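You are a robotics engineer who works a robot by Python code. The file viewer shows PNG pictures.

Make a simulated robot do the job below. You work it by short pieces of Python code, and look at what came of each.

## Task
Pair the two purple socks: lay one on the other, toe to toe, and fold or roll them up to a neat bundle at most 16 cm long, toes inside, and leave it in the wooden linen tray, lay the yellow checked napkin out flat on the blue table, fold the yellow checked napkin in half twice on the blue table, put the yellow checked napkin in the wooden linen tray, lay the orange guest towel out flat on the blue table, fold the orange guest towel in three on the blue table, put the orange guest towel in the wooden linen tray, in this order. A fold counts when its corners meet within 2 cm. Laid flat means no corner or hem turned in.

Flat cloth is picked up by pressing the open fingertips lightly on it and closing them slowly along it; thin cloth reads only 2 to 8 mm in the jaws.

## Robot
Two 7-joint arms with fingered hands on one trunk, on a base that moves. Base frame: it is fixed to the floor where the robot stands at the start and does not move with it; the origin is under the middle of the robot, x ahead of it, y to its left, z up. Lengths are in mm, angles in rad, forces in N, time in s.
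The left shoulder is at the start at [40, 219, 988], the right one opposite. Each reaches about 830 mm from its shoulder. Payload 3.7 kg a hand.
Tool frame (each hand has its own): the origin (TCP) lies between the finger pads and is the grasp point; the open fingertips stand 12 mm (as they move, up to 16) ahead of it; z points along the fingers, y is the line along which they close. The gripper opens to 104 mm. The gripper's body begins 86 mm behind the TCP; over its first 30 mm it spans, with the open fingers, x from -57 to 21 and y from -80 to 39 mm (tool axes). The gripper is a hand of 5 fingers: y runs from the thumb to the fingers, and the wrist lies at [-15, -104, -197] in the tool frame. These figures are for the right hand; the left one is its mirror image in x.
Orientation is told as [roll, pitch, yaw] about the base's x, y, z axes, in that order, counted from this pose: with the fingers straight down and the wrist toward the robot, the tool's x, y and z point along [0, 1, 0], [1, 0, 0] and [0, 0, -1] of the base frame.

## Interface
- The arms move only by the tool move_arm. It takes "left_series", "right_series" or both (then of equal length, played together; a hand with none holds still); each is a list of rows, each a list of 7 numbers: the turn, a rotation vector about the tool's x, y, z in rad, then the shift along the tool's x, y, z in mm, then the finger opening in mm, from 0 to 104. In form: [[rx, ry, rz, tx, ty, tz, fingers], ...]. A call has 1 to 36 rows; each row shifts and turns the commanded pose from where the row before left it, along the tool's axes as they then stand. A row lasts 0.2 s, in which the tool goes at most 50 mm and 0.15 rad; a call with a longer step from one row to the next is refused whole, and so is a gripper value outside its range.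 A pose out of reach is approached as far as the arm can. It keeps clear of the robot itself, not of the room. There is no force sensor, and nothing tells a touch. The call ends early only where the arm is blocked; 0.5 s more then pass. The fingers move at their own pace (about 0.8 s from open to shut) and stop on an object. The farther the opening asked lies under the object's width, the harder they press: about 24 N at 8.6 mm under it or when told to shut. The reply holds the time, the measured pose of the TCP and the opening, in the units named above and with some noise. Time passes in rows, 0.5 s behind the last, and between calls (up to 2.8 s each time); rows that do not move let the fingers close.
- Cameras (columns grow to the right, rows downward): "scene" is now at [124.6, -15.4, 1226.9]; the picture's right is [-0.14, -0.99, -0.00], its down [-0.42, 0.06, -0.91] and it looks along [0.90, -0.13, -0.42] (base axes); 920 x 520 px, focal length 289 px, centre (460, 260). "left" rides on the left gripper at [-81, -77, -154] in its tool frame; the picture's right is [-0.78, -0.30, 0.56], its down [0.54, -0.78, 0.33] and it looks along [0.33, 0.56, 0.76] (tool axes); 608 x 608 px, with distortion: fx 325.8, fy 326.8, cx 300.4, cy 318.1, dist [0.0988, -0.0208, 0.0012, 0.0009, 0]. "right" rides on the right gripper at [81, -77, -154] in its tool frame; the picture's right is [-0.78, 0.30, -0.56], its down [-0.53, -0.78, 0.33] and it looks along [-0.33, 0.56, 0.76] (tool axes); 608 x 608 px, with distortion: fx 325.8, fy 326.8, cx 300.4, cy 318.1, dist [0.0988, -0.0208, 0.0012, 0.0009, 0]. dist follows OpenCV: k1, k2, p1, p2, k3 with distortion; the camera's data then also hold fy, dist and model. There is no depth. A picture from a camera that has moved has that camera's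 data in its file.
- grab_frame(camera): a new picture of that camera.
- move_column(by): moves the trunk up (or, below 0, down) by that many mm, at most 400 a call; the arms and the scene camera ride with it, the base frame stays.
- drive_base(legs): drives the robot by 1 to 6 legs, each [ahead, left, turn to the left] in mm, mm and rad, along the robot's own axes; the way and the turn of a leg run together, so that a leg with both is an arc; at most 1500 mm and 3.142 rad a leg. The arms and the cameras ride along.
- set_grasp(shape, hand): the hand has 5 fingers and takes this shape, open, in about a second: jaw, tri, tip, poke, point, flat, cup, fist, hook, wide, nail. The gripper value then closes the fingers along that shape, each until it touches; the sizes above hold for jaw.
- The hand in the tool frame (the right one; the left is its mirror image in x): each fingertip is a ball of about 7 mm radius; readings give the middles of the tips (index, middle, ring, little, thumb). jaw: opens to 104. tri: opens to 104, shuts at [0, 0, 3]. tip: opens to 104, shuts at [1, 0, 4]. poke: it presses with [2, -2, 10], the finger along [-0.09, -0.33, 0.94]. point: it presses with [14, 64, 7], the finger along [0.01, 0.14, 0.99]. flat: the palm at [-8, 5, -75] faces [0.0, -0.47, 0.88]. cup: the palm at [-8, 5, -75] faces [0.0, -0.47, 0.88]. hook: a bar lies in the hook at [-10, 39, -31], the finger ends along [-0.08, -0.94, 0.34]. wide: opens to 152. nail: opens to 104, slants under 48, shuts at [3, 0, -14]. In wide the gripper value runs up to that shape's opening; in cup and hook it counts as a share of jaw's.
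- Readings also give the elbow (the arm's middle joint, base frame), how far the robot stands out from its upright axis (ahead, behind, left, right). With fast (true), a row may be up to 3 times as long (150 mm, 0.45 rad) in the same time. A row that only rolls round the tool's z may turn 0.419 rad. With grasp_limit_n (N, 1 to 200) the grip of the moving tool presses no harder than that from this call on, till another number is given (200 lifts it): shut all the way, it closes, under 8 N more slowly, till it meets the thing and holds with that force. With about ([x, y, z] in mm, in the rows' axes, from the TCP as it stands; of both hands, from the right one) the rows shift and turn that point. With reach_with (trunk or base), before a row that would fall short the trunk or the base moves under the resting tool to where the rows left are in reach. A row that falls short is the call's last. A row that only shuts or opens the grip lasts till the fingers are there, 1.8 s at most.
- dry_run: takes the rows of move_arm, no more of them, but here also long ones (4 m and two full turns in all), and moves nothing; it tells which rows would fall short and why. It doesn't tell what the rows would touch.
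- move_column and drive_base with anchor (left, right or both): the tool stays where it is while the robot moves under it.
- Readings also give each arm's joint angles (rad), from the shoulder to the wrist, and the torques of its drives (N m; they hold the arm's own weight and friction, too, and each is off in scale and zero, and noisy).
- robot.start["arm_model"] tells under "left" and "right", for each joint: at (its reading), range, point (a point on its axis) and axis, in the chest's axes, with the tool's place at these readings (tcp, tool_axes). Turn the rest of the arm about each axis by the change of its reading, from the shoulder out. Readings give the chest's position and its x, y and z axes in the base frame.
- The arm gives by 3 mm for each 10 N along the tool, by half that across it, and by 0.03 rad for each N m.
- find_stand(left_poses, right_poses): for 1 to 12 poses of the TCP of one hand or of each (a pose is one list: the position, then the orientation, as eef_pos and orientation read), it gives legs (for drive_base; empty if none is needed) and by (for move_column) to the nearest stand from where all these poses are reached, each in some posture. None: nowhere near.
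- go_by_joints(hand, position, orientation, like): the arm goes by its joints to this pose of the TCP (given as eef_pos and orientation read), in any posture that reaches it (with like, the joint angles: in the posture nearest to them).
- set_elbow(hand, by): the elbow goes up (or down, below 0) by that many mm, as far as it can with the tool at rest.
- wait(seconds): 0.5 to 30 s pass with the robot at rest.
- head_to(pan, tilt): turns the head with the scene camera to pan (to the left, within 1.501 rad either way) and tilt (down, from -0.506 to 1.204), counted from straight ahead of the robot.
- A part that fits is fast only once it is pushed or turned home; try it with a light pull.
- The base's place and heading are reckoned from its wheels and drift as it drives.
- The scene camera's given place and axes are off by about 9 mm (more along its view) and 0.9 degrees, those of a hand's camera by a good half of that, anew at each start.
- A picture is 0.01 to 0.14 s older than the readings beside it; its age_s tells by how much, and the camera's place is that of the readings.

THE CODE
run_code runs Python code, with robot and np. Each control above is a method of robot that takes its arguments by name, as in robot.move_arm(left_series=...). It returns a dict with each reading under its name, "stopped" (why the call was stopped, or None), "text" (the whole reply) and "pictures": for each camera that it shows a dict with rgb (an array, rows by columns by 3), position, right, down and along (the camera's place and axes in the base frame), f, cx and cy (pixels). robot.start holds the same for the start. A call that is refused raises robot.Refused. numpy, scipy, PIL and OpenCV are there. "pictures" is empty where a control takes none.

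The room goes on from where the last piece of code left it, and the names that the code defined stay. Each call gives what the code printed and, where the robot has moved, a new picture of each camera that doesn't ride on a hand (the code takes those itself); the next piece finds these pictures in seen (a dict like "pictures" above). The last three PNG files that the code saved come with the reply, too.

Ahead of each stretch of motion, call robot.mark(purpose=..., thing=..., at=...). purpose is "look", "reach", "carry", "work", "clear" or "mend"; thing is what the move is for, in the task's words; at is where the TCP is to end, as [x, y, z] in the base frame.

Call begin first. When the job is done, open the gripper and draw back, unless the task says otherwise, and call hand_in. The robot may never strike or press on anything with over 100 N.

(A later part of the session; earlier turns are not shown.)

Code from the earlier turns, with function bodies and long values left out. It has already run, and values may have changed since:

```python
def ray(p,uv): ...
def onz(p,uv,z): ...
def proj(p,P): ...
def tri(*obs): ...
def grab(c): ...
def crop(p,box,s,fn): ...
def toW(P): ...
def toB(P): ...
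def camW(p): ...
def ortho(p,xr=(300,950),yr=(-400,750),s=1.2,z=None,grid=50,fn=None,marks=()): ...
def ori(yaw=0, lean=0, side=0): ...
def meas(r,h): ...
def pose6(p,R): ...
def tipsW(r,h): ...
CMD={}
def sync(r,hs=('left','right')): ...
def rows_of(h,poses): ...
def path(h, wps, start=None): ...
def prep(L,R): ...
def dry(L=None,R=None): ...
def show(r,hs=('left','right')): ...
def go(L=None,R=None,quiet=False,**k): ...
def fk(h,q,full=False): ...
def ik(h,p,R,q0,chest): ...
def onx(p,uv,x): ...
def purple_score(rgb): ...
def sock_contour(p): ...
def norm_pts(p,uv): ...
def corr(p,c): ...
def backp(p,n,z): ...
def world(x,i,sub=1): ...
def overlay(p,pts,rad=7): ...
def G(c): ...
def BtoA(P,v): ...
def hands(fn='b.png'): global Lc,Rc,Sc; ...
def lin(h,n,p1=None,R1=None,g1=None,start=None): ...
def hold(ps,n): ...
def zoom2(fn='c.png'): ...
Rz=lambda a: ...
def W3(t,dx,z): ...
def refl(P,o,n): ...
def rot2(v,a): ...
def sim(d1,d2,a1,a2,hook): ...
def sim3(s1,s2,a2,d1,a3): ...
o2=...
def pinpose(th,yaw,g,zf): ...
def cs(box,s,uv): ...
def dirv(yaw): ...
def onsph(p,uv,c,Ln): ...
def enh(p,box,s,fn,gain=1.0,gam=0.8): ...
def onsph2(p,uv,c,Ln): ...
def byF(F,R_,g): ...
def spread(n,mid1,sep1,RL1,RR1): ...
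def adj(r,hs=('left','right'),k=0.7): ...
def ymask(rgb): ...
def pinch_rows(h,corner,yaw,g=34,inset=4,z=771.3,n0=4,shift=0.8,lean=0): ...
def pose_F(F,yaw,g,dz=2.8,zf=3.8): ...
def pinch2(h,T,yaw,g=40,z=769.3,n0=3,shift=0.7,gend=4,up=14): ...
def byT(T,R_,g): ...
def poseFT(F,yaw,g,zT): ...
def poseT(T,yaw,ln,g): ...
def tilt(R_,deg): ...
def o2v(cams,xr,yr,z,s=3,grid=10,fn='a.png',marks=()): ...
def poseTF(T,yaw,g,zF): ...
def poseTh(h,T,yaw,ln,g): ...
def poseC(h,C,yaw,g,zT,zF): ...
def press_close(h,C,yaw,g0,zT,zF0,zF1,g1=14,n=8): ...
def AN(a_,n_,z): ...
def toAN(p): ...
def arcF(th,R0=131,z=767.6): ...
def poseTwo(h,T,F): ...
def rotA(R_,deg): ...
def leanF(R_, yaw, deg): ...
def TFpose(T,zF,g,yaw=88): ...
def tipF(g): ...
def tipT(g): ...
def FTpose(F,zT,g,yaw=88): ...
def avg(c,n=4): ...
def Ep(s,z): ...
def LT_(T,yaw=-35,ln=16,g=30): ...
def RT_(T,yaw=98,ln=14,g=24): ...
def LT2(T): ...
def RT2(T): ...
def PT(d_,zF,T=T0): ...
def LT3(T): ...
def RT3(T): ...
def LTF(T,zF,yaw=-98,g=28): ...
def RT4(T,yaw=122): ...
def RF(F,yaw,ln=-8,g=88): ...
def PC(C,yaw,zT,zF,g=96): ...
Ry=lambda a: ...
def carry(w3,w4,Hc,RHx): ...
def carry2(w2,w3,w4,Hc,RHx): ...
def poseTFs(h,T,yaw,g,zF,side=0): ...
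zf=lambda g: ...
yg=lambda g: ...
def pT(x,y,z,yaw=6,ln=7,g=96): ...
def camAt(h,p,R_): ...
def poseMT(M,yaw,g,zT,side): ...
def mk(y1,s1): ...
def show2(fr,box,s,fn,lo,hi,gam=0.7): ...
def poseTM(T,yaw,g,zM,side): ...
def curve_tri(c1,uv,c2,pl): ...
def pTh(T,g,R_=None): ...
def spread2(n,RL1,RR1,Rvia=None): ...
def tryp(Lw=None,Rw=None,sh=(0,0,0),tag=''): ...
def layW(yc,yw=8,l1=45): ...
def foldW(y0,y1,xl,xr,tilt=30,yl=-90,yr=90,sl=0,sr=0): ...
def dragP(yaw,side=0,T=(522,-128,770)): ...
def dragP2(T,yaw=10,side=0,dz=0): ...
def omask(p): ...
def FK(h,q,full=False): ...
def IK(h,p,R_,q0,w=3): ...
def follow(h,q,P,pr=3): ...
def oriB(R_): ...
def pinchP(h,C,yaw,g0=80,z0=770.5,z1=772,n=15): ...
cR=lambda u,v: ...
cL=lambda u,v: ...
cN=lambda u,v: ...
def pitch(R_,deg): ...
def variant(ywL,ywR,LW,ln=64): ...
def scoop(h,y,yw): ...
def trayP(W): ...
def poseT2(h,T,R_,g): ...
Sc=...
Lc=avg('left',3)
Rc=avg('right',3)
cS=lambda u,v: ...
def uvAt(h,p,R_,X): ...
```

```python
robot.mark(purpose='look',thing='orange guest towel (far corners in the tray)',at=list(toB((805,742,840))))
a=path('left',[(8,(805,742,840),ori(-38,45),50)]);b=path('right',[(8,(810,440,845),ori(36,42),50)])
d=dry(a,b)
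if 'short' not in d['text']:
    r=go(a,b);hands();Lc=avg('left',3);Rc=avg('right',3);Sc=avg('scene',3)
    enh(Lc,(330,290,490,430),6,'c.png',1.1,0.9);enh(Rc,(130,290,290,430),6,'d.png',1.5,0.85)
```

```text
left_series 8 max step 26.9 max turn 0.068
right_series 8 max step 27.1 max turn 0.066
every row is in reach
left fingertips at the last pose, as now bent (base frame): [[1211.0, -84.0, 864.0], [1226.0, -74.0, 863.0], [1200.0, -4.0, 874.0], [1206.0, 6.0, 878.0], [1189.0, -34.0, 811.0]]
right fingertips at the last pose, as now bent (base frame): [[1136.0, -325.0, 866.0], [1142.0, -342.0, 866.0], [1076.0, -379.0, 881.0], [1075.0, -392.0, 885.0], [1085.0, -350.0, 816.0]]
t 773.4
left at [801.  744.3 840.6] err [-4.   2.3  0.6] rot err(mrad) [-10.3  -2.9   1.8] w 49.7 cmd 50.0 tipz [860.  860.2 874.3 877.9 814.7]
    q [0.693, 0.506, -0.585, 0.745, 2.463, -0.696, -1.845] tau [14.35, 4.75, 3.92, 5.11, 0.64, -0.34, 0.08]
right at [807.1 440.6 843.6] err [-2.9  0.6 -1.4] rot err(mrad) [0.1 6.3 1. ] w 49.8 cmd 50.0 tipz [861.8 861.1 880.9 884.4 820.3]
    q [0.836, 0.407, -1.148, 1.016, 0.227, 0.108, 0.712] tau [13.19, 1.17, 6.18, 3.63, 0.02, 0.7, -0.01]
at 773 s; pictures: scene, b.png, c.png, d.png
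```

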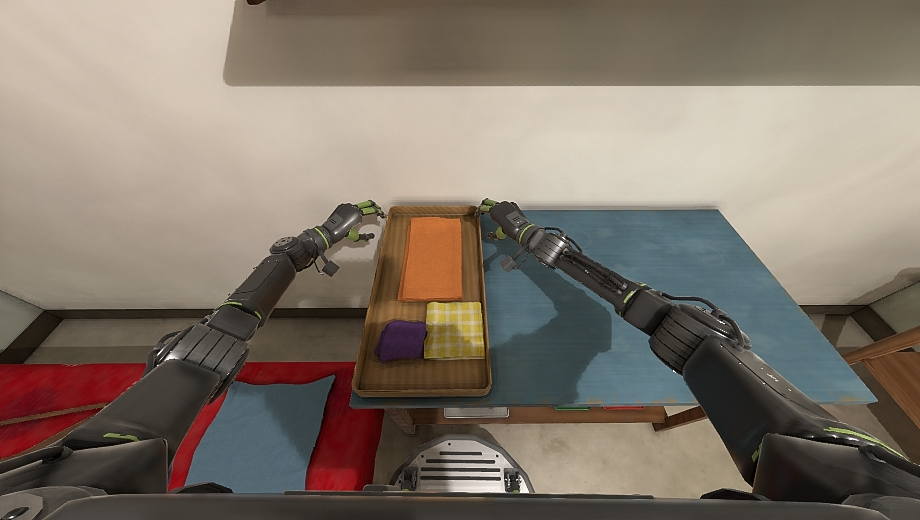

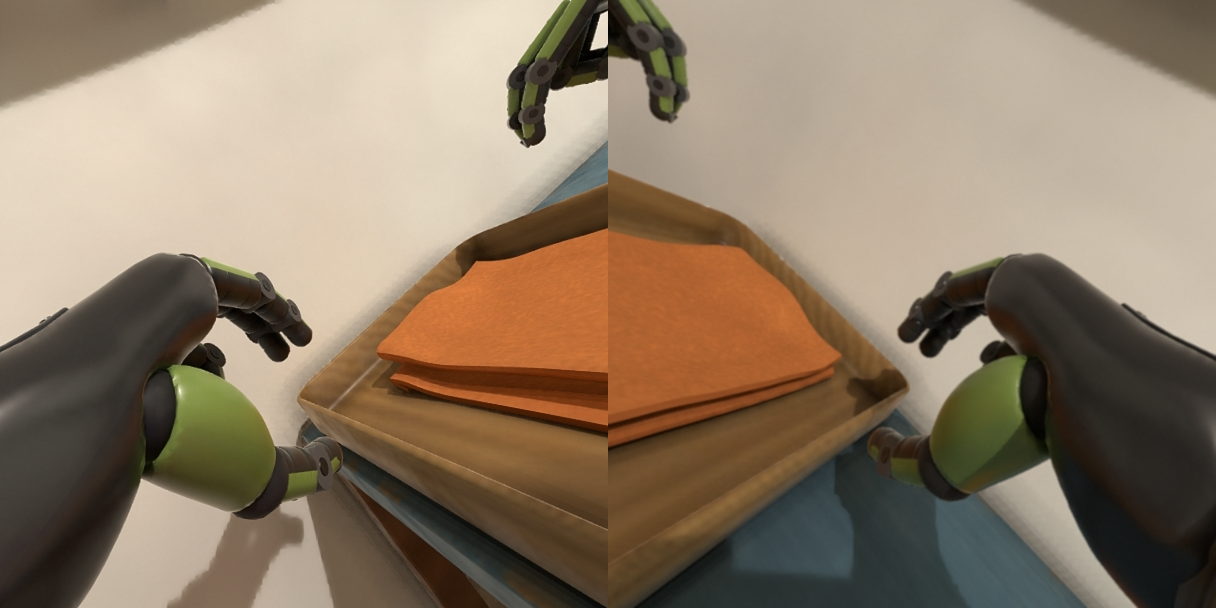

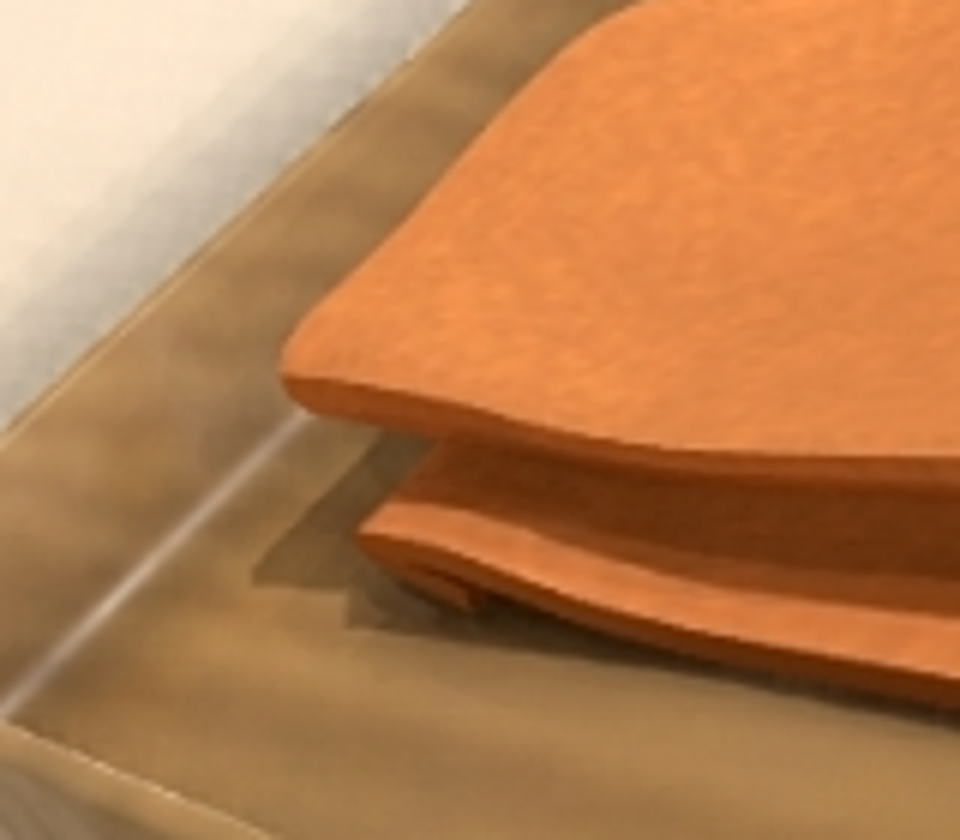

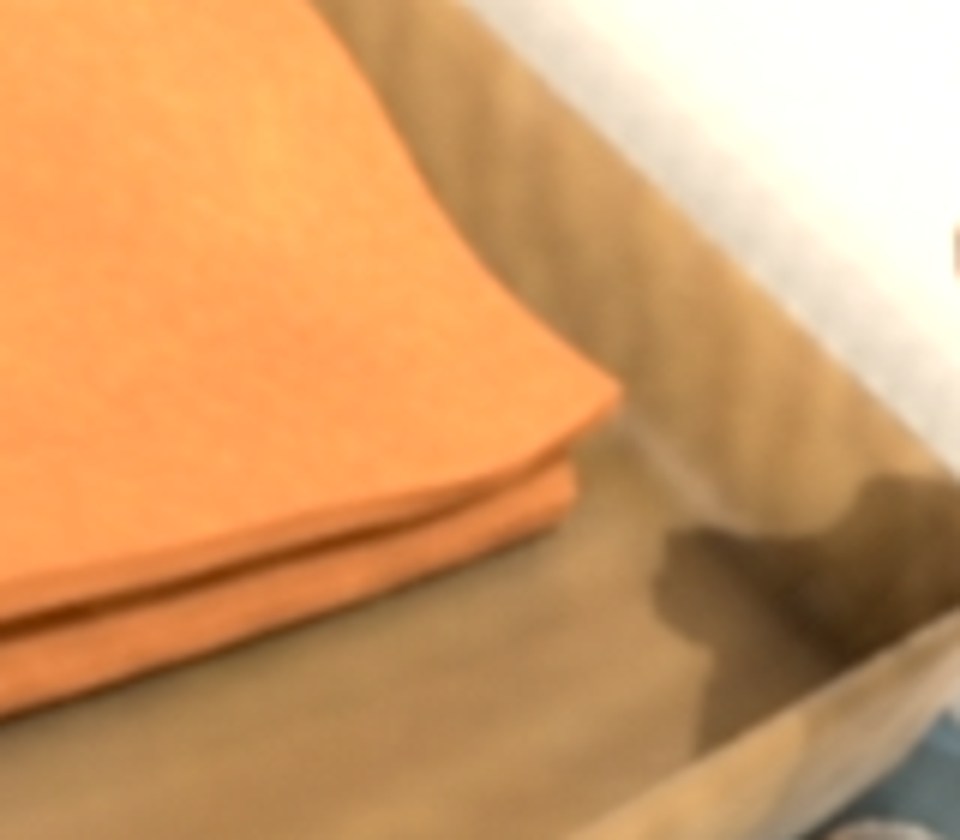

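```python
cL=lambda u,v:cs((330,290,490,430),6,(u,v));cR=lambda u,v:cs((130,290,290,430),6,(u,v))
def ony(c,uv,y):
    a=onz(c,uv,700);b=onz(c,uv,800);t=(y-a[1])/(b[1]-a[1]);return (a+t*(b-a)).round(1)
print('hinge top',tri((Lc,cL(358,535)),(Sc,cS(120,226))))
print('ridge far',tri((Lc,cL(282,372)),(Sc,cS(148,158)),(Rc,(131,247))))
print('top FR',tri((Lc,(477,260)),(Rc,cR(620,386)),(Sc,cS(584,163))))
print('fold FR',onz(Rc,cR(576,495),771),onz(Rc,cR(560,522),766))
for y in(668,671):
    print(y,'top',[ony(Lc,cL(*uv),y).tolist() for uv in((358,535),(430,538),(520,572),(650,622),(800,652),(950,678))])
    print(y,'bot',[ony(Lc,cL(*uv),y).tolist() for uv in((470,613),(490,592),(560,616),(650,646),(800,678),(950,706))])
pl=[(377,351),(400,323),(415,304),(430,292),(445,287),(460,280),(470,268),(477,260)]
for uv in((150,263),(170,283),(187,294),(198,312),(210,330),(222,345)): print(uv,curve_tri(Rc,uv,Lc,pl))
```

```text
hinge top (array([866.5, 668.3, 777.4]), [0.3, 0.3])
ridge far (array([876.9, 658.1, 797.5]), [0.6, 1.7, 1.2])
top FR (array([881.3, 511.7, 793.2]), [0.5, 2.3, 1.9])
fold FR [887.5 510.7 771. ] [887.8 510.2 766. ]
668 top [[866.6, 668.0, 777.0], [849.5, 668.0, 778.8], [835.4, 668.0, 775.4], [817.6, 668.0, 771.1], [797.2, 668.0, 771.0], [779.9, 668.0, 771.6]]
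668 bot [[853.0, 668.0, 765.9], [844.9, 668.0, 770.7], [833.8, 668.0, 768.9], [820.7, 668.0, 767.0], [799.9, 668.0, 767.0], [782.3, 668.0, 767.7]]
671 top [[860.1, 671.0, 780.4], [843.5, 671.0, 782.1], [829.7, 671.0, 778.9], [812.4, 671.0, 774.6], [792.6, 671.0, 774.6], [775.8, 671.0, 775.2]]
671 bot [[846.8, 671.0, 769.6], [838.9, 671.0, 774.3], [828.1, 671.0, 772.5], [815.4, 671.0, 770.7], [795.3, 671.0, 770.7], [778.2, 671.0, 771.3]]
(150, 263) (array([893.1, 646.7, 791.2]), 0.0)
(170, 283) (array([855.8, 586.5, 807.8]), 0.1)
(187, 294) (array([914.2, 607.3, 786. ]), 0.0)
(198, 312) (array([877.8, 562.9, 797.1]), 0.0)
(210, 330) (array([881. , 544.8, 791.6]), 0.0)
(222, 345) (array([891.4, 531.5, 785.5]), 0.7)
at 773 s; pictures: none, as the robot has not moved
```

```python
robot.mark(purpose='mend',thing='orange guest towel (roll out the tucked edge)',at=list(toB((742,592,770))))
b=path('right',[(4,(780,500,868),ori(24,20),80),(5,(742,592,845),ori(10,0),104)])
d=dry(None,b+path('right',[(3,(742,592,765),ori(10,0),104),(2,(712,587,780),ori(10,0),104)],start=b[-1]))
if 'short' not in d['text']:
    r=go(None,b)
    r=robot.set_grasp(shape='wide',hand='right');print(r['stopped'],r['right_width'],r['right_fingertips']);show(r,['right']);hands()
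```

```text
right_series 14 max step 35.6 max turn 0.109
every row is in reach
right fingertips at the last pose, as now bent (base frame): [[1098.0, -168.0, 775.0], [1096.0, -185.0, 775.0], [1055.0, -195.0, 835.0], [1052.0, -207.0, 841.0], [1033.0, -166.0, 776.0]]
t 775.8
right at [739.7 591.2 843.5] err [-2.3 -0.8 -1.5] rot err(mrad) [-2.7  3.6 -0.5] w 97.4 cmd 104.0 tipz [840.7 838.6 899.7 905.6 843.1]
    q [1.127, -0.091, -1.34, 0.901, 0.553, -1.072, 0.937] tau [14.19, -2.78, 5.74, 2.45, -0.74, 0.42, 0.05]
None 150.6 [[5.4, 80.3, -13.5], [-10.2, 82.3, -13.4], [-28.2, 74.6, -11.0], [-45.8, 68.0, -26.9], [-0.4, -82.7, -14.4]]
right at [739.8 591.5 843.1] err [-2.2 -0.5 -1.9] rot err(mrad) [-2.7  3.6  1.5] w 150.6 cmd 104.0 tipz [856.3 856.2 853.9 869.8 857.8]
    q [1.127, -0.091, -1.339, 0.901, 0.552, -1.07, 0.935] tau [14.89, -2.13, 5.27, 2.86, -0.73, 0.45, 0.04]
at 777 s; pictures: scene, b.png
```

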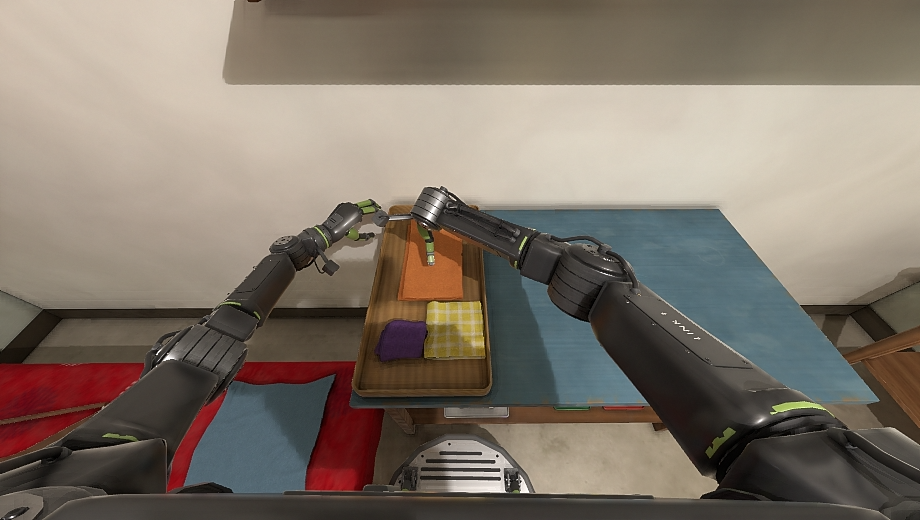

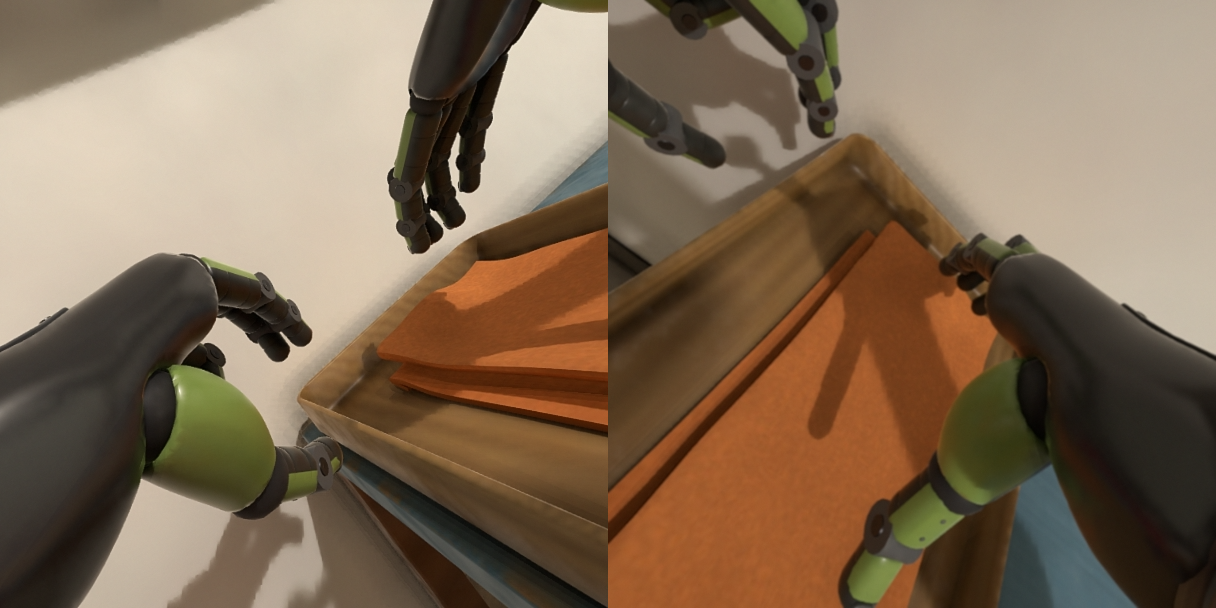

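```python
CMD['right']=(CMD['right'][0],CMD['right'][1],152)
WT={150.6:np.array(r['right_fingertips'])}
def wtips(g):
    ks=sorted(WT);A=np.array([WT[k] for k in ks])
    if len(ks)==1:
        t=A[0].copy();dg=ks[0]-g;t[:4,1]-=dg/2;t[4,1]+=dg/2;t[:,2]+=0.37*dg;return t
    from scipy.interpolate import interp1d
    return interp1d(ks,A,axis=0,fill_value='extrapolate')(g)
def poseW(T,yaw,g,zF):
    t=wtips(min(g,150.6));a=t[:2].mean(0);b=t[4]
    ln=np.degrees(np.arcsin((zF-T[2]+(a[2]-b[2]))/(a[1]-b[1])));R_=ori(yaw,ln)
    return np.array(T,float)-R_@b,R_,g
TW0=(661,578,779.3)
b=path('right',[(7,)+poseW(TW0,10,152,779.8)]);b=hold(b,1)
d=dry(None,b)
if 'short' not in d['text']:
    r=go(None,b);print(tipsW(r,'right').round(1))
    b=[poseW(TW0,10,g,779.8) for g in(147,143.5,140)]
    r=go(None,b);print(tipsW(r,'right').round(1),r['right_fingertips']);hands();enh(Lc,(330,230,608,450),4,'c.png',1.1,0.9)
```

```text
right_series 8 max step 14.4 max turn 0.001
every row is in reach
right fingertips at the last pose, as now bent (base frame): [[1177.0, -183.0, 779.0], [1175.0, -200.0, 778.0], [1166.0, -215.0, 777.0], [1156.0, -232.0, 792.0], [1014.0, -163.0, 778.0]]
t 778.9
right at [741.7 594.8 766.4] err [-0.8  2.   0.8] rot err(mrad) [ 3.2 -0.6  3.5] w 151.4 cmd 152.0 tipz [781.5 780.6 784.7 803.3 781.9]
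    q [1.065, -0.201, -1.485, 0.593, 0.579, -0.801, 0.963] tau [11.48, -2.11, 2.69, 2.0, -0.38, 0.23, 0.02]
[[822.5 615.1 781.5]
 [826.5 598.6 780.6]
 [828.9 581.8 784.7]
 [824.  563.2 803.3]
 [659.5 579.7 781.9]]
t 779.9
right at [734.9 593.3 772.6] err [-2.3  1.5  3. ] rot err(mrad) [ 2.3 10.   4.5] w 145.4 cmd 140 tipz [781.4 782.6 783.5 803.7 779.4]
    q [1.068, -0.164, -1.485, 0.681, 0.572, -0.848, 0.986] tau [10.3, -1.82, 2.99, 0.94, -0.31, 0.0, -0.09]
[[807.2 611.2 781.4]
 [813.6 596.1 782.6]
 [815.5 581.  783.5]
 [813.4 563.2 803.7]
 [663.  580.6 779.4]] [[4.8, 74.3, -8.8], [-11.2, 77.9, -10.0], [-26.4, 77.1, -11.0], [-43.5, 71.9, -31.3], [0.3, -73.0, -6.8]]
at 780 s; pictures: scene, b.png, c.png
```

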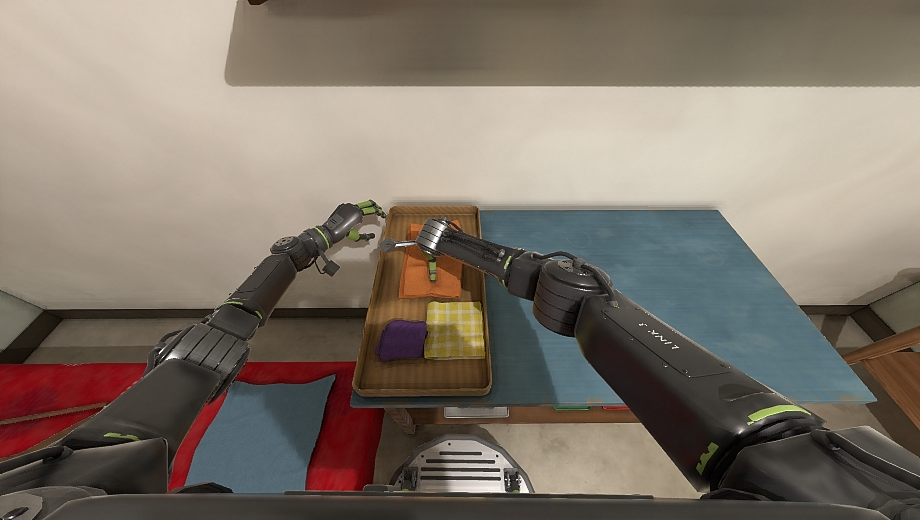

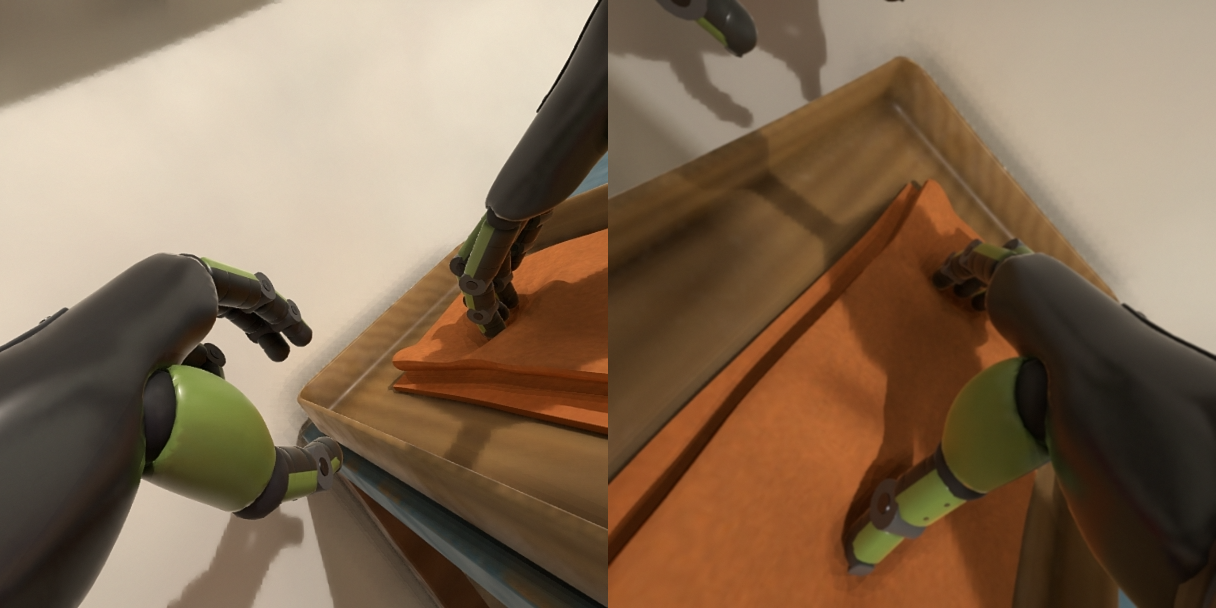

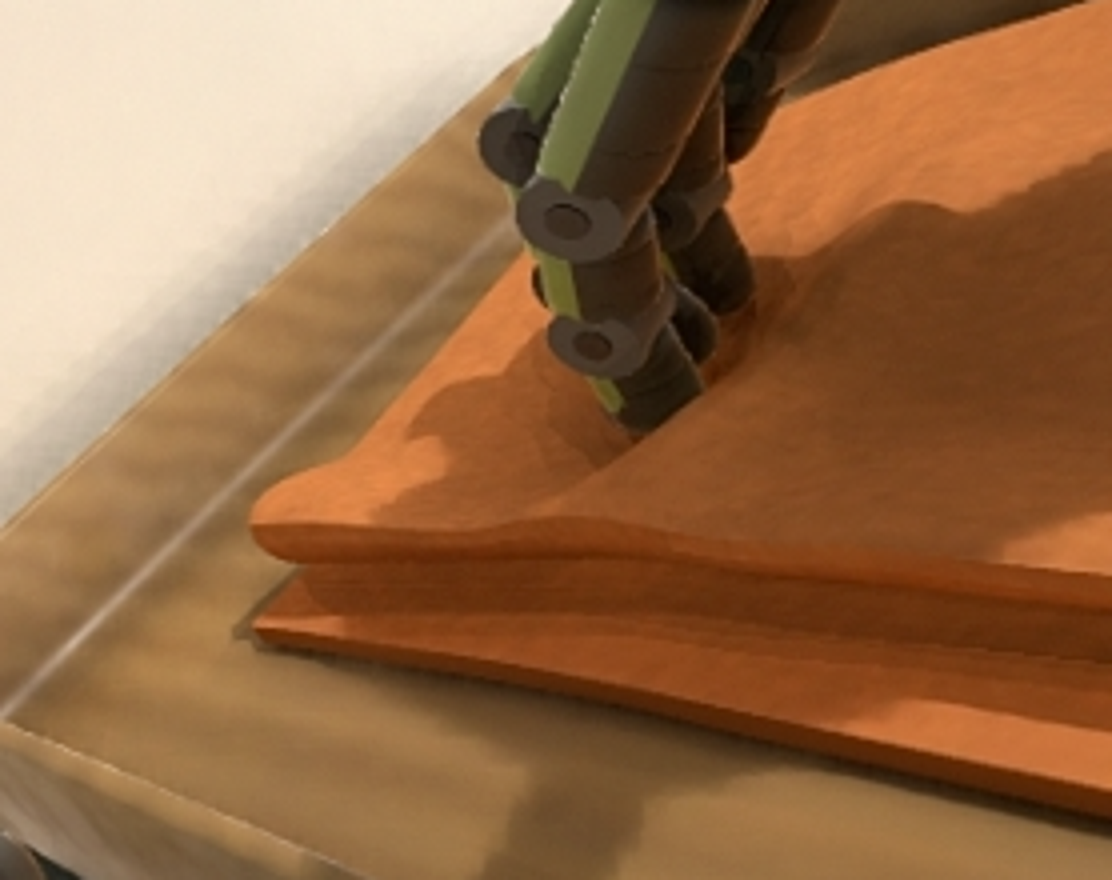

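```python
b=[poseW(TW0,10,g,779.8) for g in(144,148,152,152)]
r=go(None,b);print(tipsW(r,'right').round(1))
robot.mark(purpose='clear',thing='orange guest towel',at=list(toB((770,420,880))))
p0,R0,_=CMD['right']
b=path('right',[(3,p0+[0,0,30],R0,152),(3,(748,560,845),ori(14,6),130),(6,(790,430,870),ori(32,34),70)])
d=dry(None,b)
if 'short' not in d['text']:
    r=go(None,b);hands();Lc=avg('left',3);Rc=avg('right',3);Sc=avg('scene',4)
    o2([Sc],(440,960),(420,750),775,s=2.2);enh(Lc,(330,230,608,450),4,'c.png',1.1,0.9)
```

```text
t 781.5
right at [741.8 594.8 765.1] err [-0.7  2.  -0.5] rot err(mrad) [2.8 1.4 4.5] w 151.9 cmd 152 tipz [782.8 780.2 784.3 803.5 781.4]
    q [1.063, -0.199, -1.482, 0.595, 0.578, -0.803, 0.96] tau [11.79, -2.52, 2.55, 1.21, -0.16, 0.13, 0.09]
[[823.9 615.6 782.8]
 [826.1 598.8 780.2]
 [830.2 582.8 784.3]
 [826.3 563.4 803.5]
 [657.1 579.5 781.4]]
right_series 12 max step 28.5 max turn 0.097
every row is in reach
right fingertips at the last pose, as now bent (base frame): [[1146.0, -326.0, 930.0], [1150.0, -342.0, 928.0], [1153.0, -358.0, 931.0], [1141.0, -380.0, 944.0], [1010.0, -363.0, 835.0]]
t 784.5
right at [786.5 429.6 868.7] err [-3.5 -0.4 -1.3] rot err(mrad) [0.1 2.9 4.6] w 75.5 cmd 70.0 tipz [889.5 887.6 892.9 904.4 840.8]
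    q [0.97, 0.546, -1.342, 1.293, 0.075, -0.206, 1.08] tau [13.04, 1.54, 6.64, 2.32, -0.21, 0.44, 0.04]
at 784 s; pictures: scene, b.png, a.png, c.png
```

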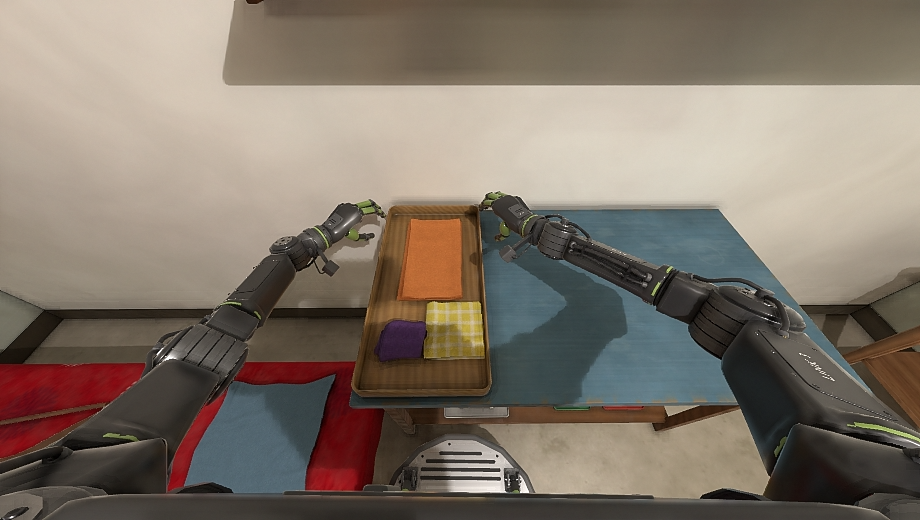

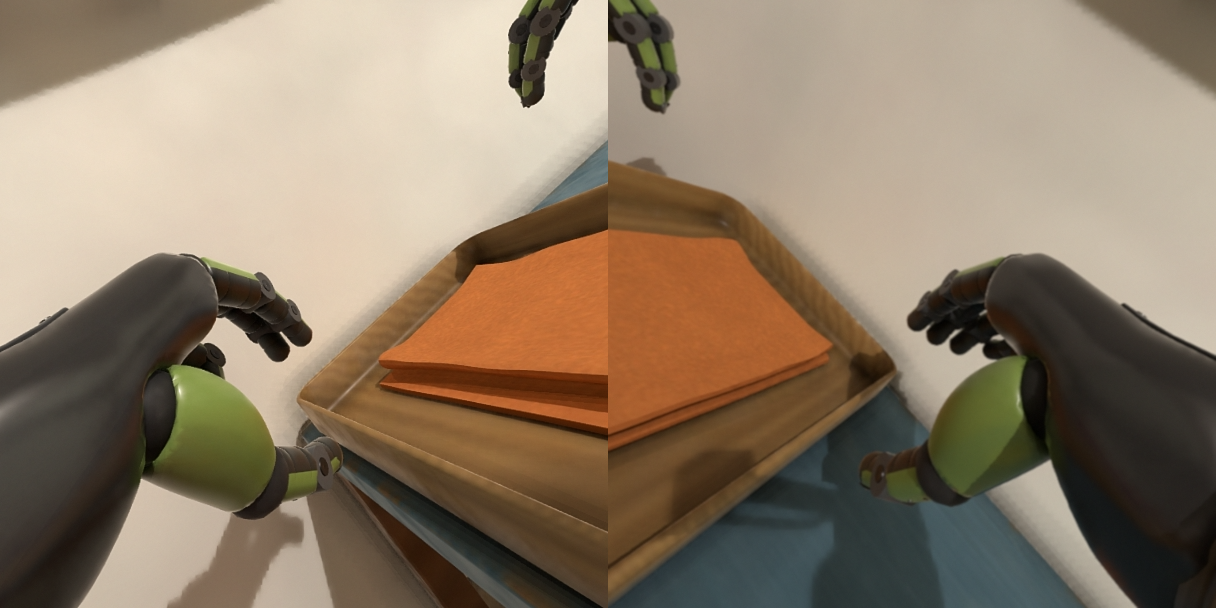

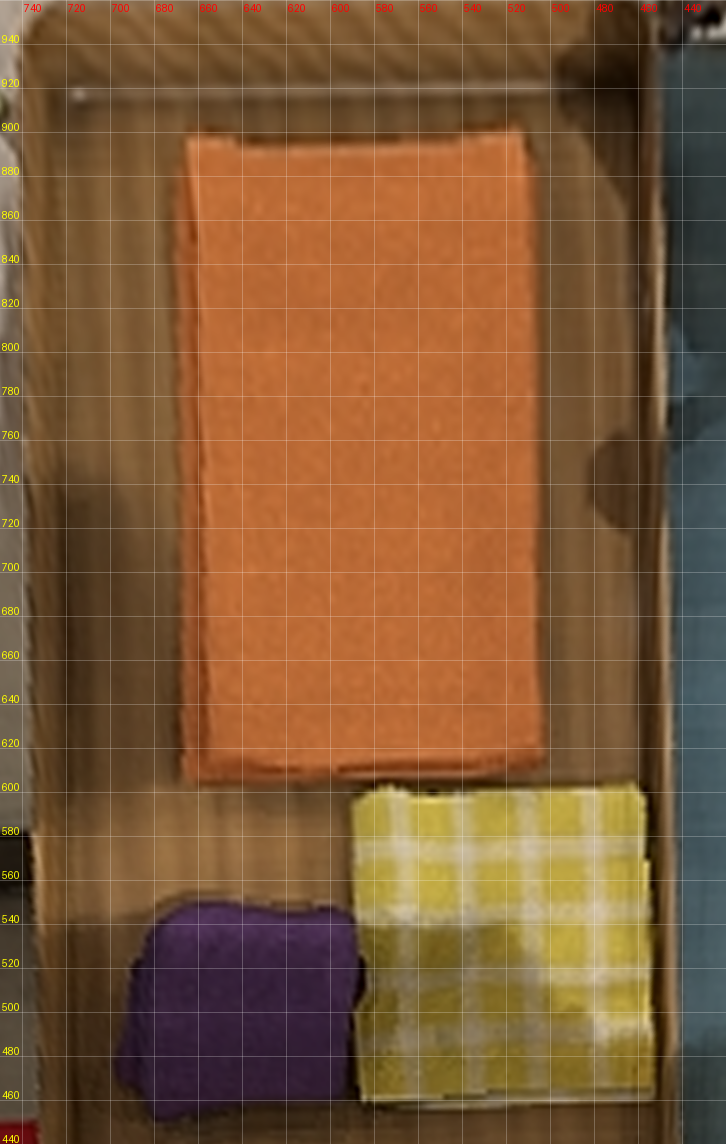

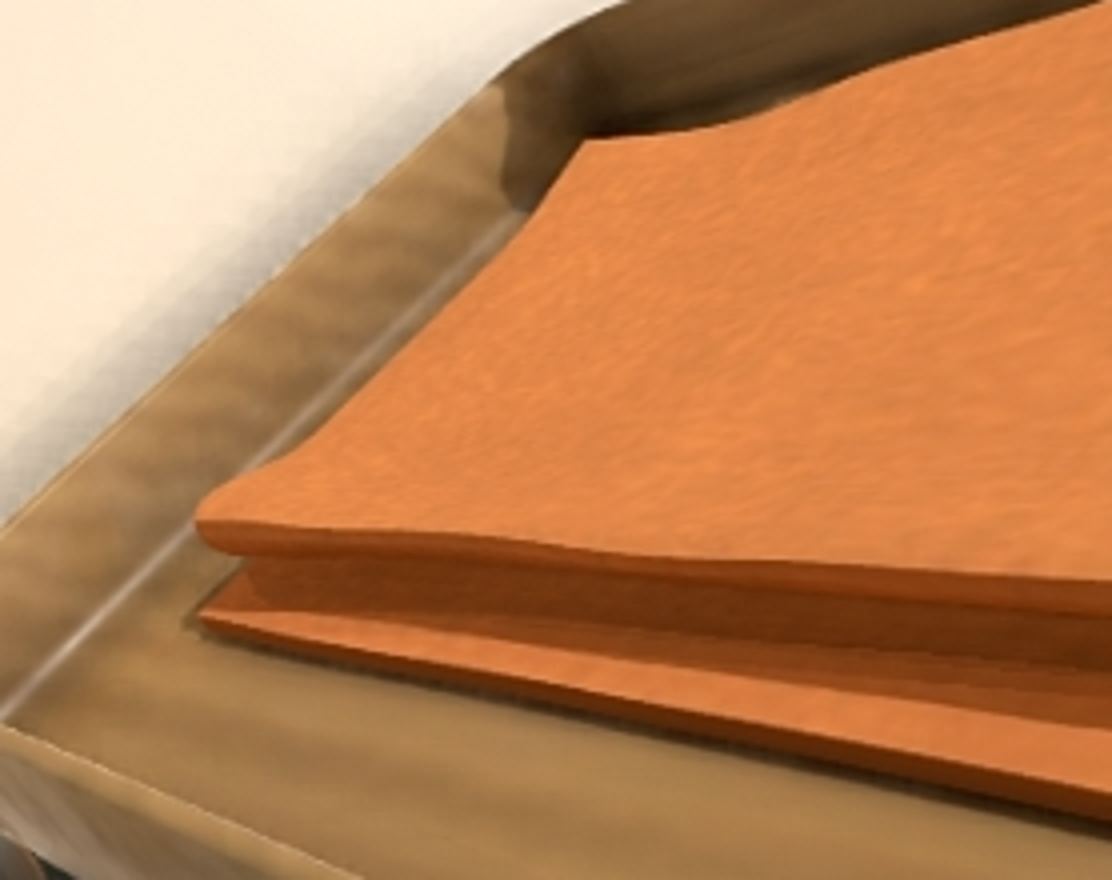

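```python
cL=lambda u,v:cs((330,230,608,450),4,(u,v))
enh(Sc,(395,200,485,320),9,'d.png',1.3,0.8)
print('ridge far',tri((Lc,cL(196,520)),(Sc,(410.9,219.6)),(Rc,(128,239))))
print('bottom FL',onz(Lc,cL(199,616),770.5),onz(Lc,cL(205,636),765))
print('top FR',tri((Lc,cL(584,140)),(Rc,(224,344))),'fold FR',onz(Rc,(220,360),771))
robot.mark(purpose='clear',thing='orange guest towel',at=list(toB((600,720,880))))
a=path('left',[(8,(590,725,880),ori(-45,22),60)]);b=path('right',[(8,(600,450,890),ori(35,20),70)])
d=dry(a,b)
if 'short' not in d['text']:
    r=go(a,b);hands();Lc=avg('left',3);Rc=avg('right',3);Sc=avg('scene',4)
```

```text
ridge far (array([879.9, 659.3, 789.4]), [0.3, 2.0, 2.2])
bottom FL [885.7 669.2 770.5] [888.3 669.9 765. ]
top FR (array([884.6, 511.9, 788.5]), [0.6, 0.6]) fold FR [887.1 505.6 771. ]
left_series 8 max step 34.7 max turn 0.052
right_series 8 max step 30.4 max turn 0.031
every row is in reach
left fingertips at the last pose, as now bent (base frame): [[1000.0, -32.0, 888.0], [1016.0, -24.0, 888.0], [1005.0, 36.0, 928.0], [1014.0, 44.0, 934.0], [981.0, 26.0, 864.0]]
right fingertips at the last pose, as now bent (base frame): [[954.0, -247.0, 900.0], [957.0, -264.0, 900.0], [961.0, -279.0, 904.0], [963.0, -295.0, 917.0], [875.0, -276.0, 871.0]]
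t 786.8
left at [585.4 727.  881. ] err [-4.6  2.   1. ] rot err(mrad) [-6.1  1.8  4.1] w 59.1 cmd 60.0 tipz [891.3 891.1 929.6 935.4 864.4]
    q [1.091, 1.283, -1.639, 1.929, 1.758, -0.112, -0.55] tau [8.2, 4.56, 6.86, 2.29, 0.05, 0.75, 0.08]
right at [596.5 448.9 889.6] err [-3.5 -1.1 -0.4] rot err(mrad) [ 2.3  1.7 -1.8] w 72.9 cmd 70.0 tipz [899.9 899.  904.4 916.2 871.9]
    q [0.99, 0.792, -1.489, 2.068, 0.218, -0.792, 1.077] tau [10.52, 1.61, 7.12, 2.63, -0.63, 0.46, -0.01]
at 787 s; pictures: scene, d.png, b.png
```

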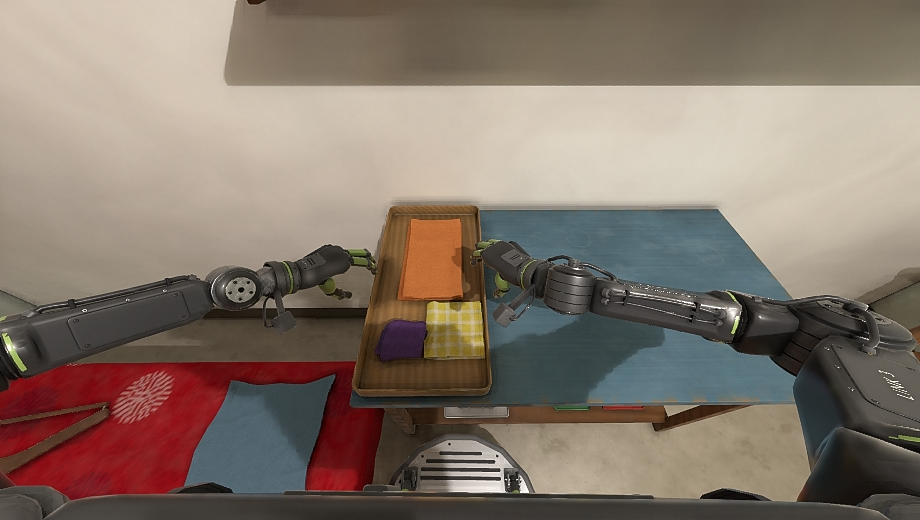

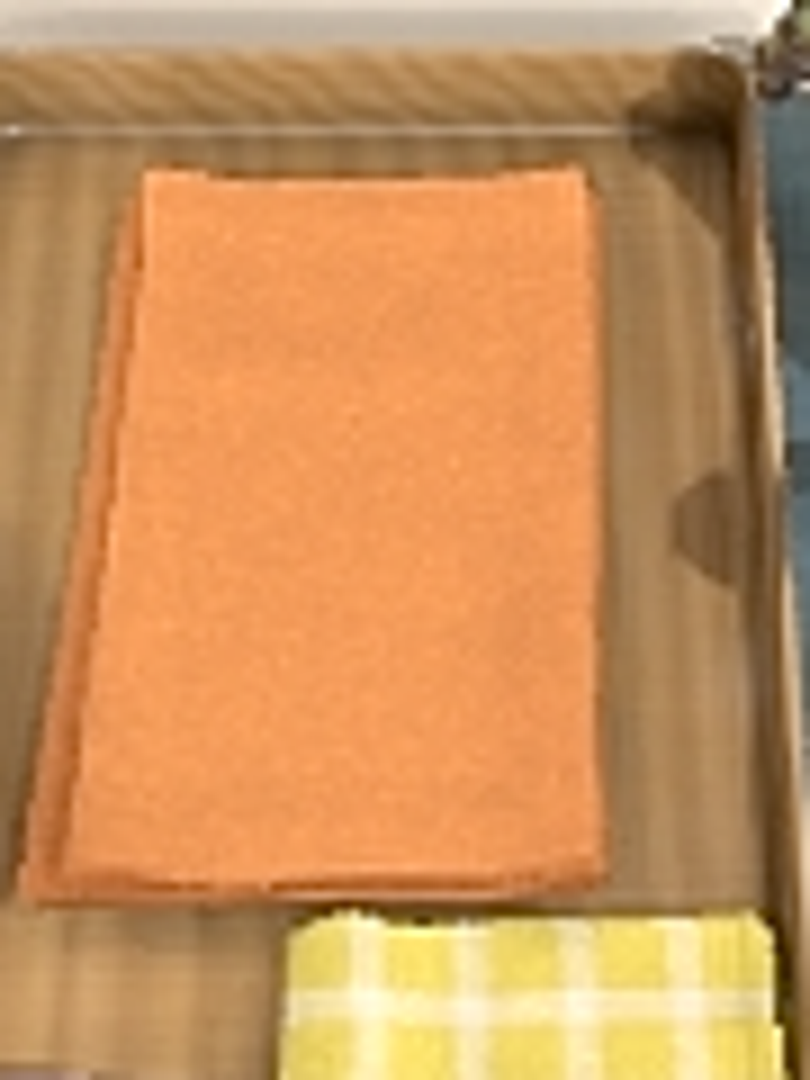

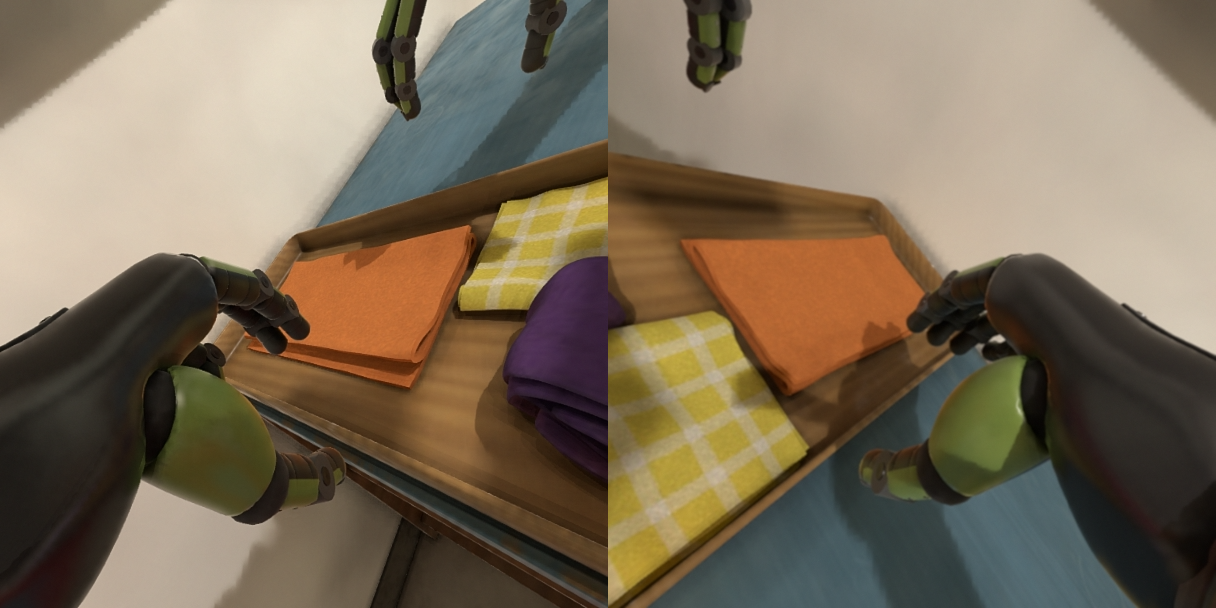

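```python
enh(Lc,(370,210,520,400),7,'c.png',1.15,0.9);enh(Rc,(60,220,230,410),7,'d.png',1.8,0.85)
```

```text
at 787 s; pictures: c.png, d.png
```

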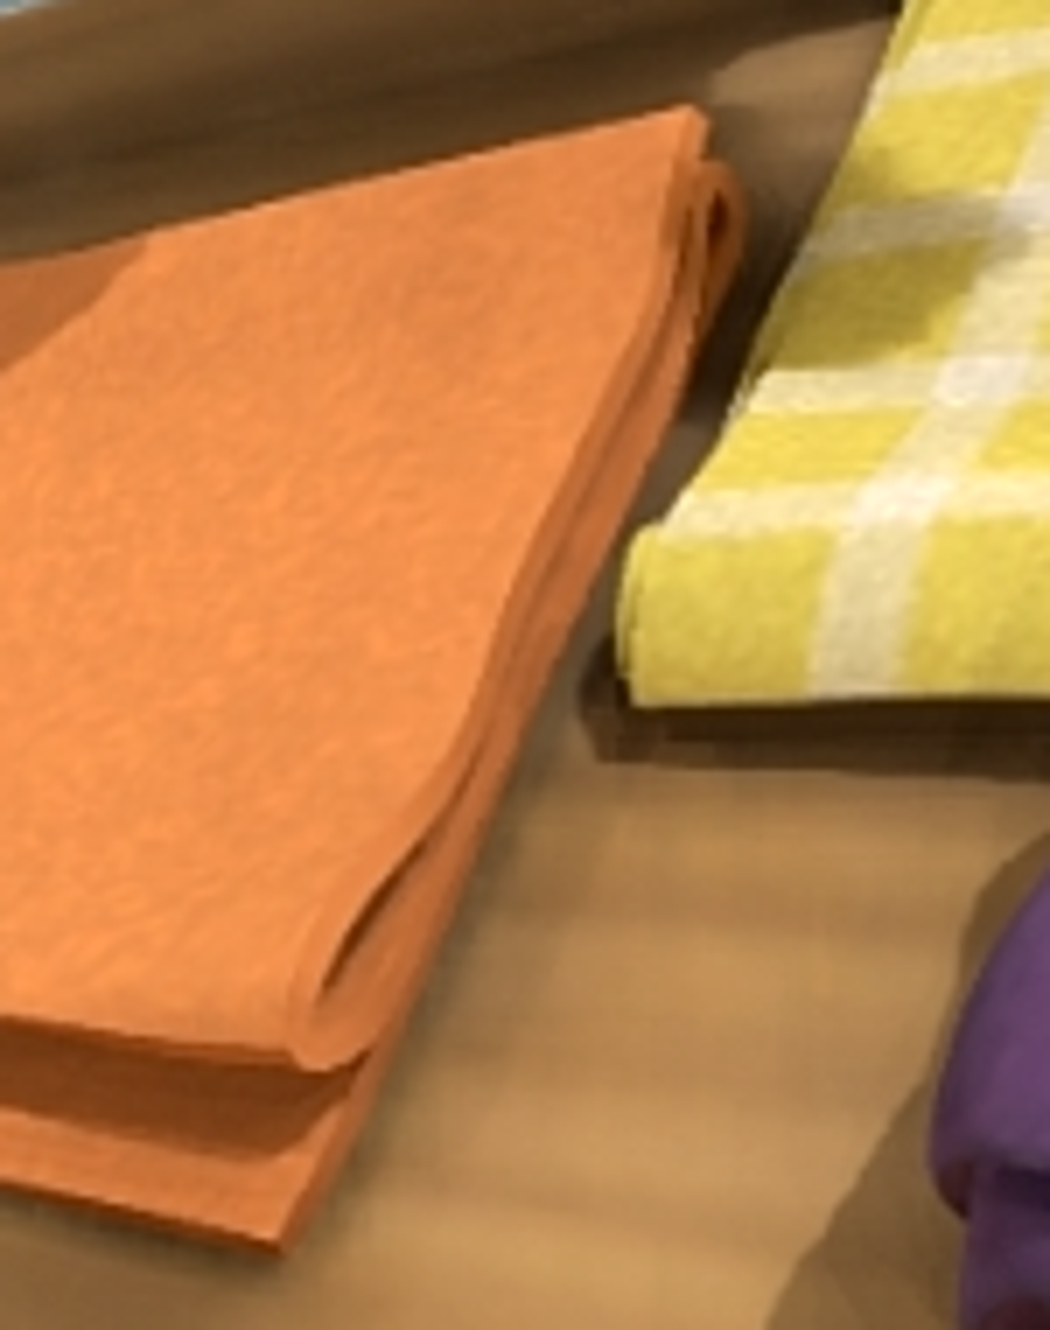

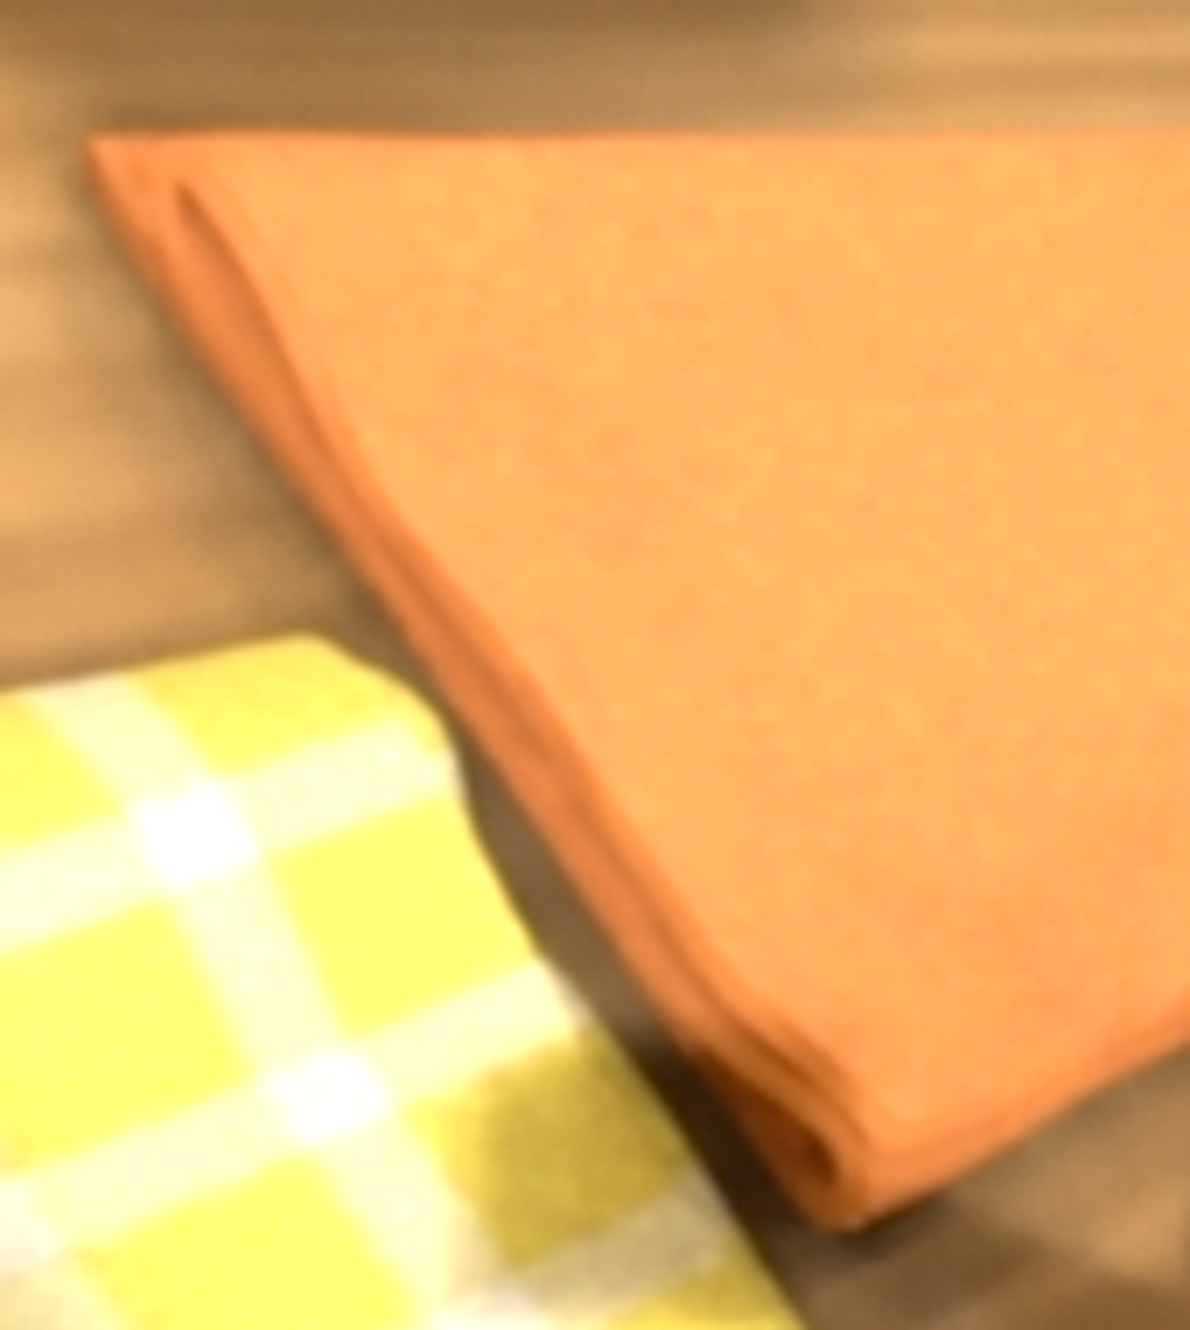

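```python
cL=lambda u,v:cs((370,210,520,400),7,(u,v));cR=lambda u,v:cs((60,220,230,410),7,(u,v))
print('bottom NL top',tri((Lc,cL(280,1240)),(Rc,cR(92,142))))
print('ridge inner apex',tri((Lc,cL(316,1008)),(Rc,cR(180,184))))
print('top NR top',tri((Lc,cL(692,104)),(Rc,cR(886,1150))))
print('fold inner apex',tri((Lc,cL(720,190)),(Rc,cR(832,1178))))
def onx(c,uv,x):
    a=onz(c,uv,700);b=onz(c,uv,800);t=(x-a[0])/(b[0]-a[0]);return (a+t*(b-a)).round(1)
X=tri((Lc,cL(316,1008)),(Rc,cR(180,184)))[0][0]
print('ridge outline',[onx(Lc,cL(*uv),X).tolist() for uv in((305,975),(288,1020),(296,1058),(325,1070),(360,1055))])
X2=tri((Lc,cL(720,190)),(Rc,cR(832,1178)))[0][0]
print('fold outline',[onx(Rc,cR(*uv),X2).tolist() for uv in((850,1150),(865,1185),(850,1222),(820,1222),(780,1180))])
```

```text
bottom NL top (array([605.5, 665.1, 772.1]), [0.5, 0.5])
ridge inner apex (array([601.1, 643.9, 788.8]), [0.0, 0.0])
top NR top (array([606.8, 504.5, 793.3]), [1.1, 1.1])
fold inner apex (array([607.4, 507.2, 780.9]), [0.4, 0.4])
ridge outline [[601.1, 642.2, 792.9], [601.1, 647.8, 792.1], [601.1, 650.2, 788.1], [601.1, 648.3, 782.7], [601.1, 643.3, 778.3]]
fold outline [[607.4, 508.0, 785.5], [607.4, 504.0, 784.4], [607.4, 502.3, 778.8], [607.4, 504.8, 774.3], [607.4, 511.7, 772.1]]
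at 787 s; pictures: none, as the robot has not moved
```

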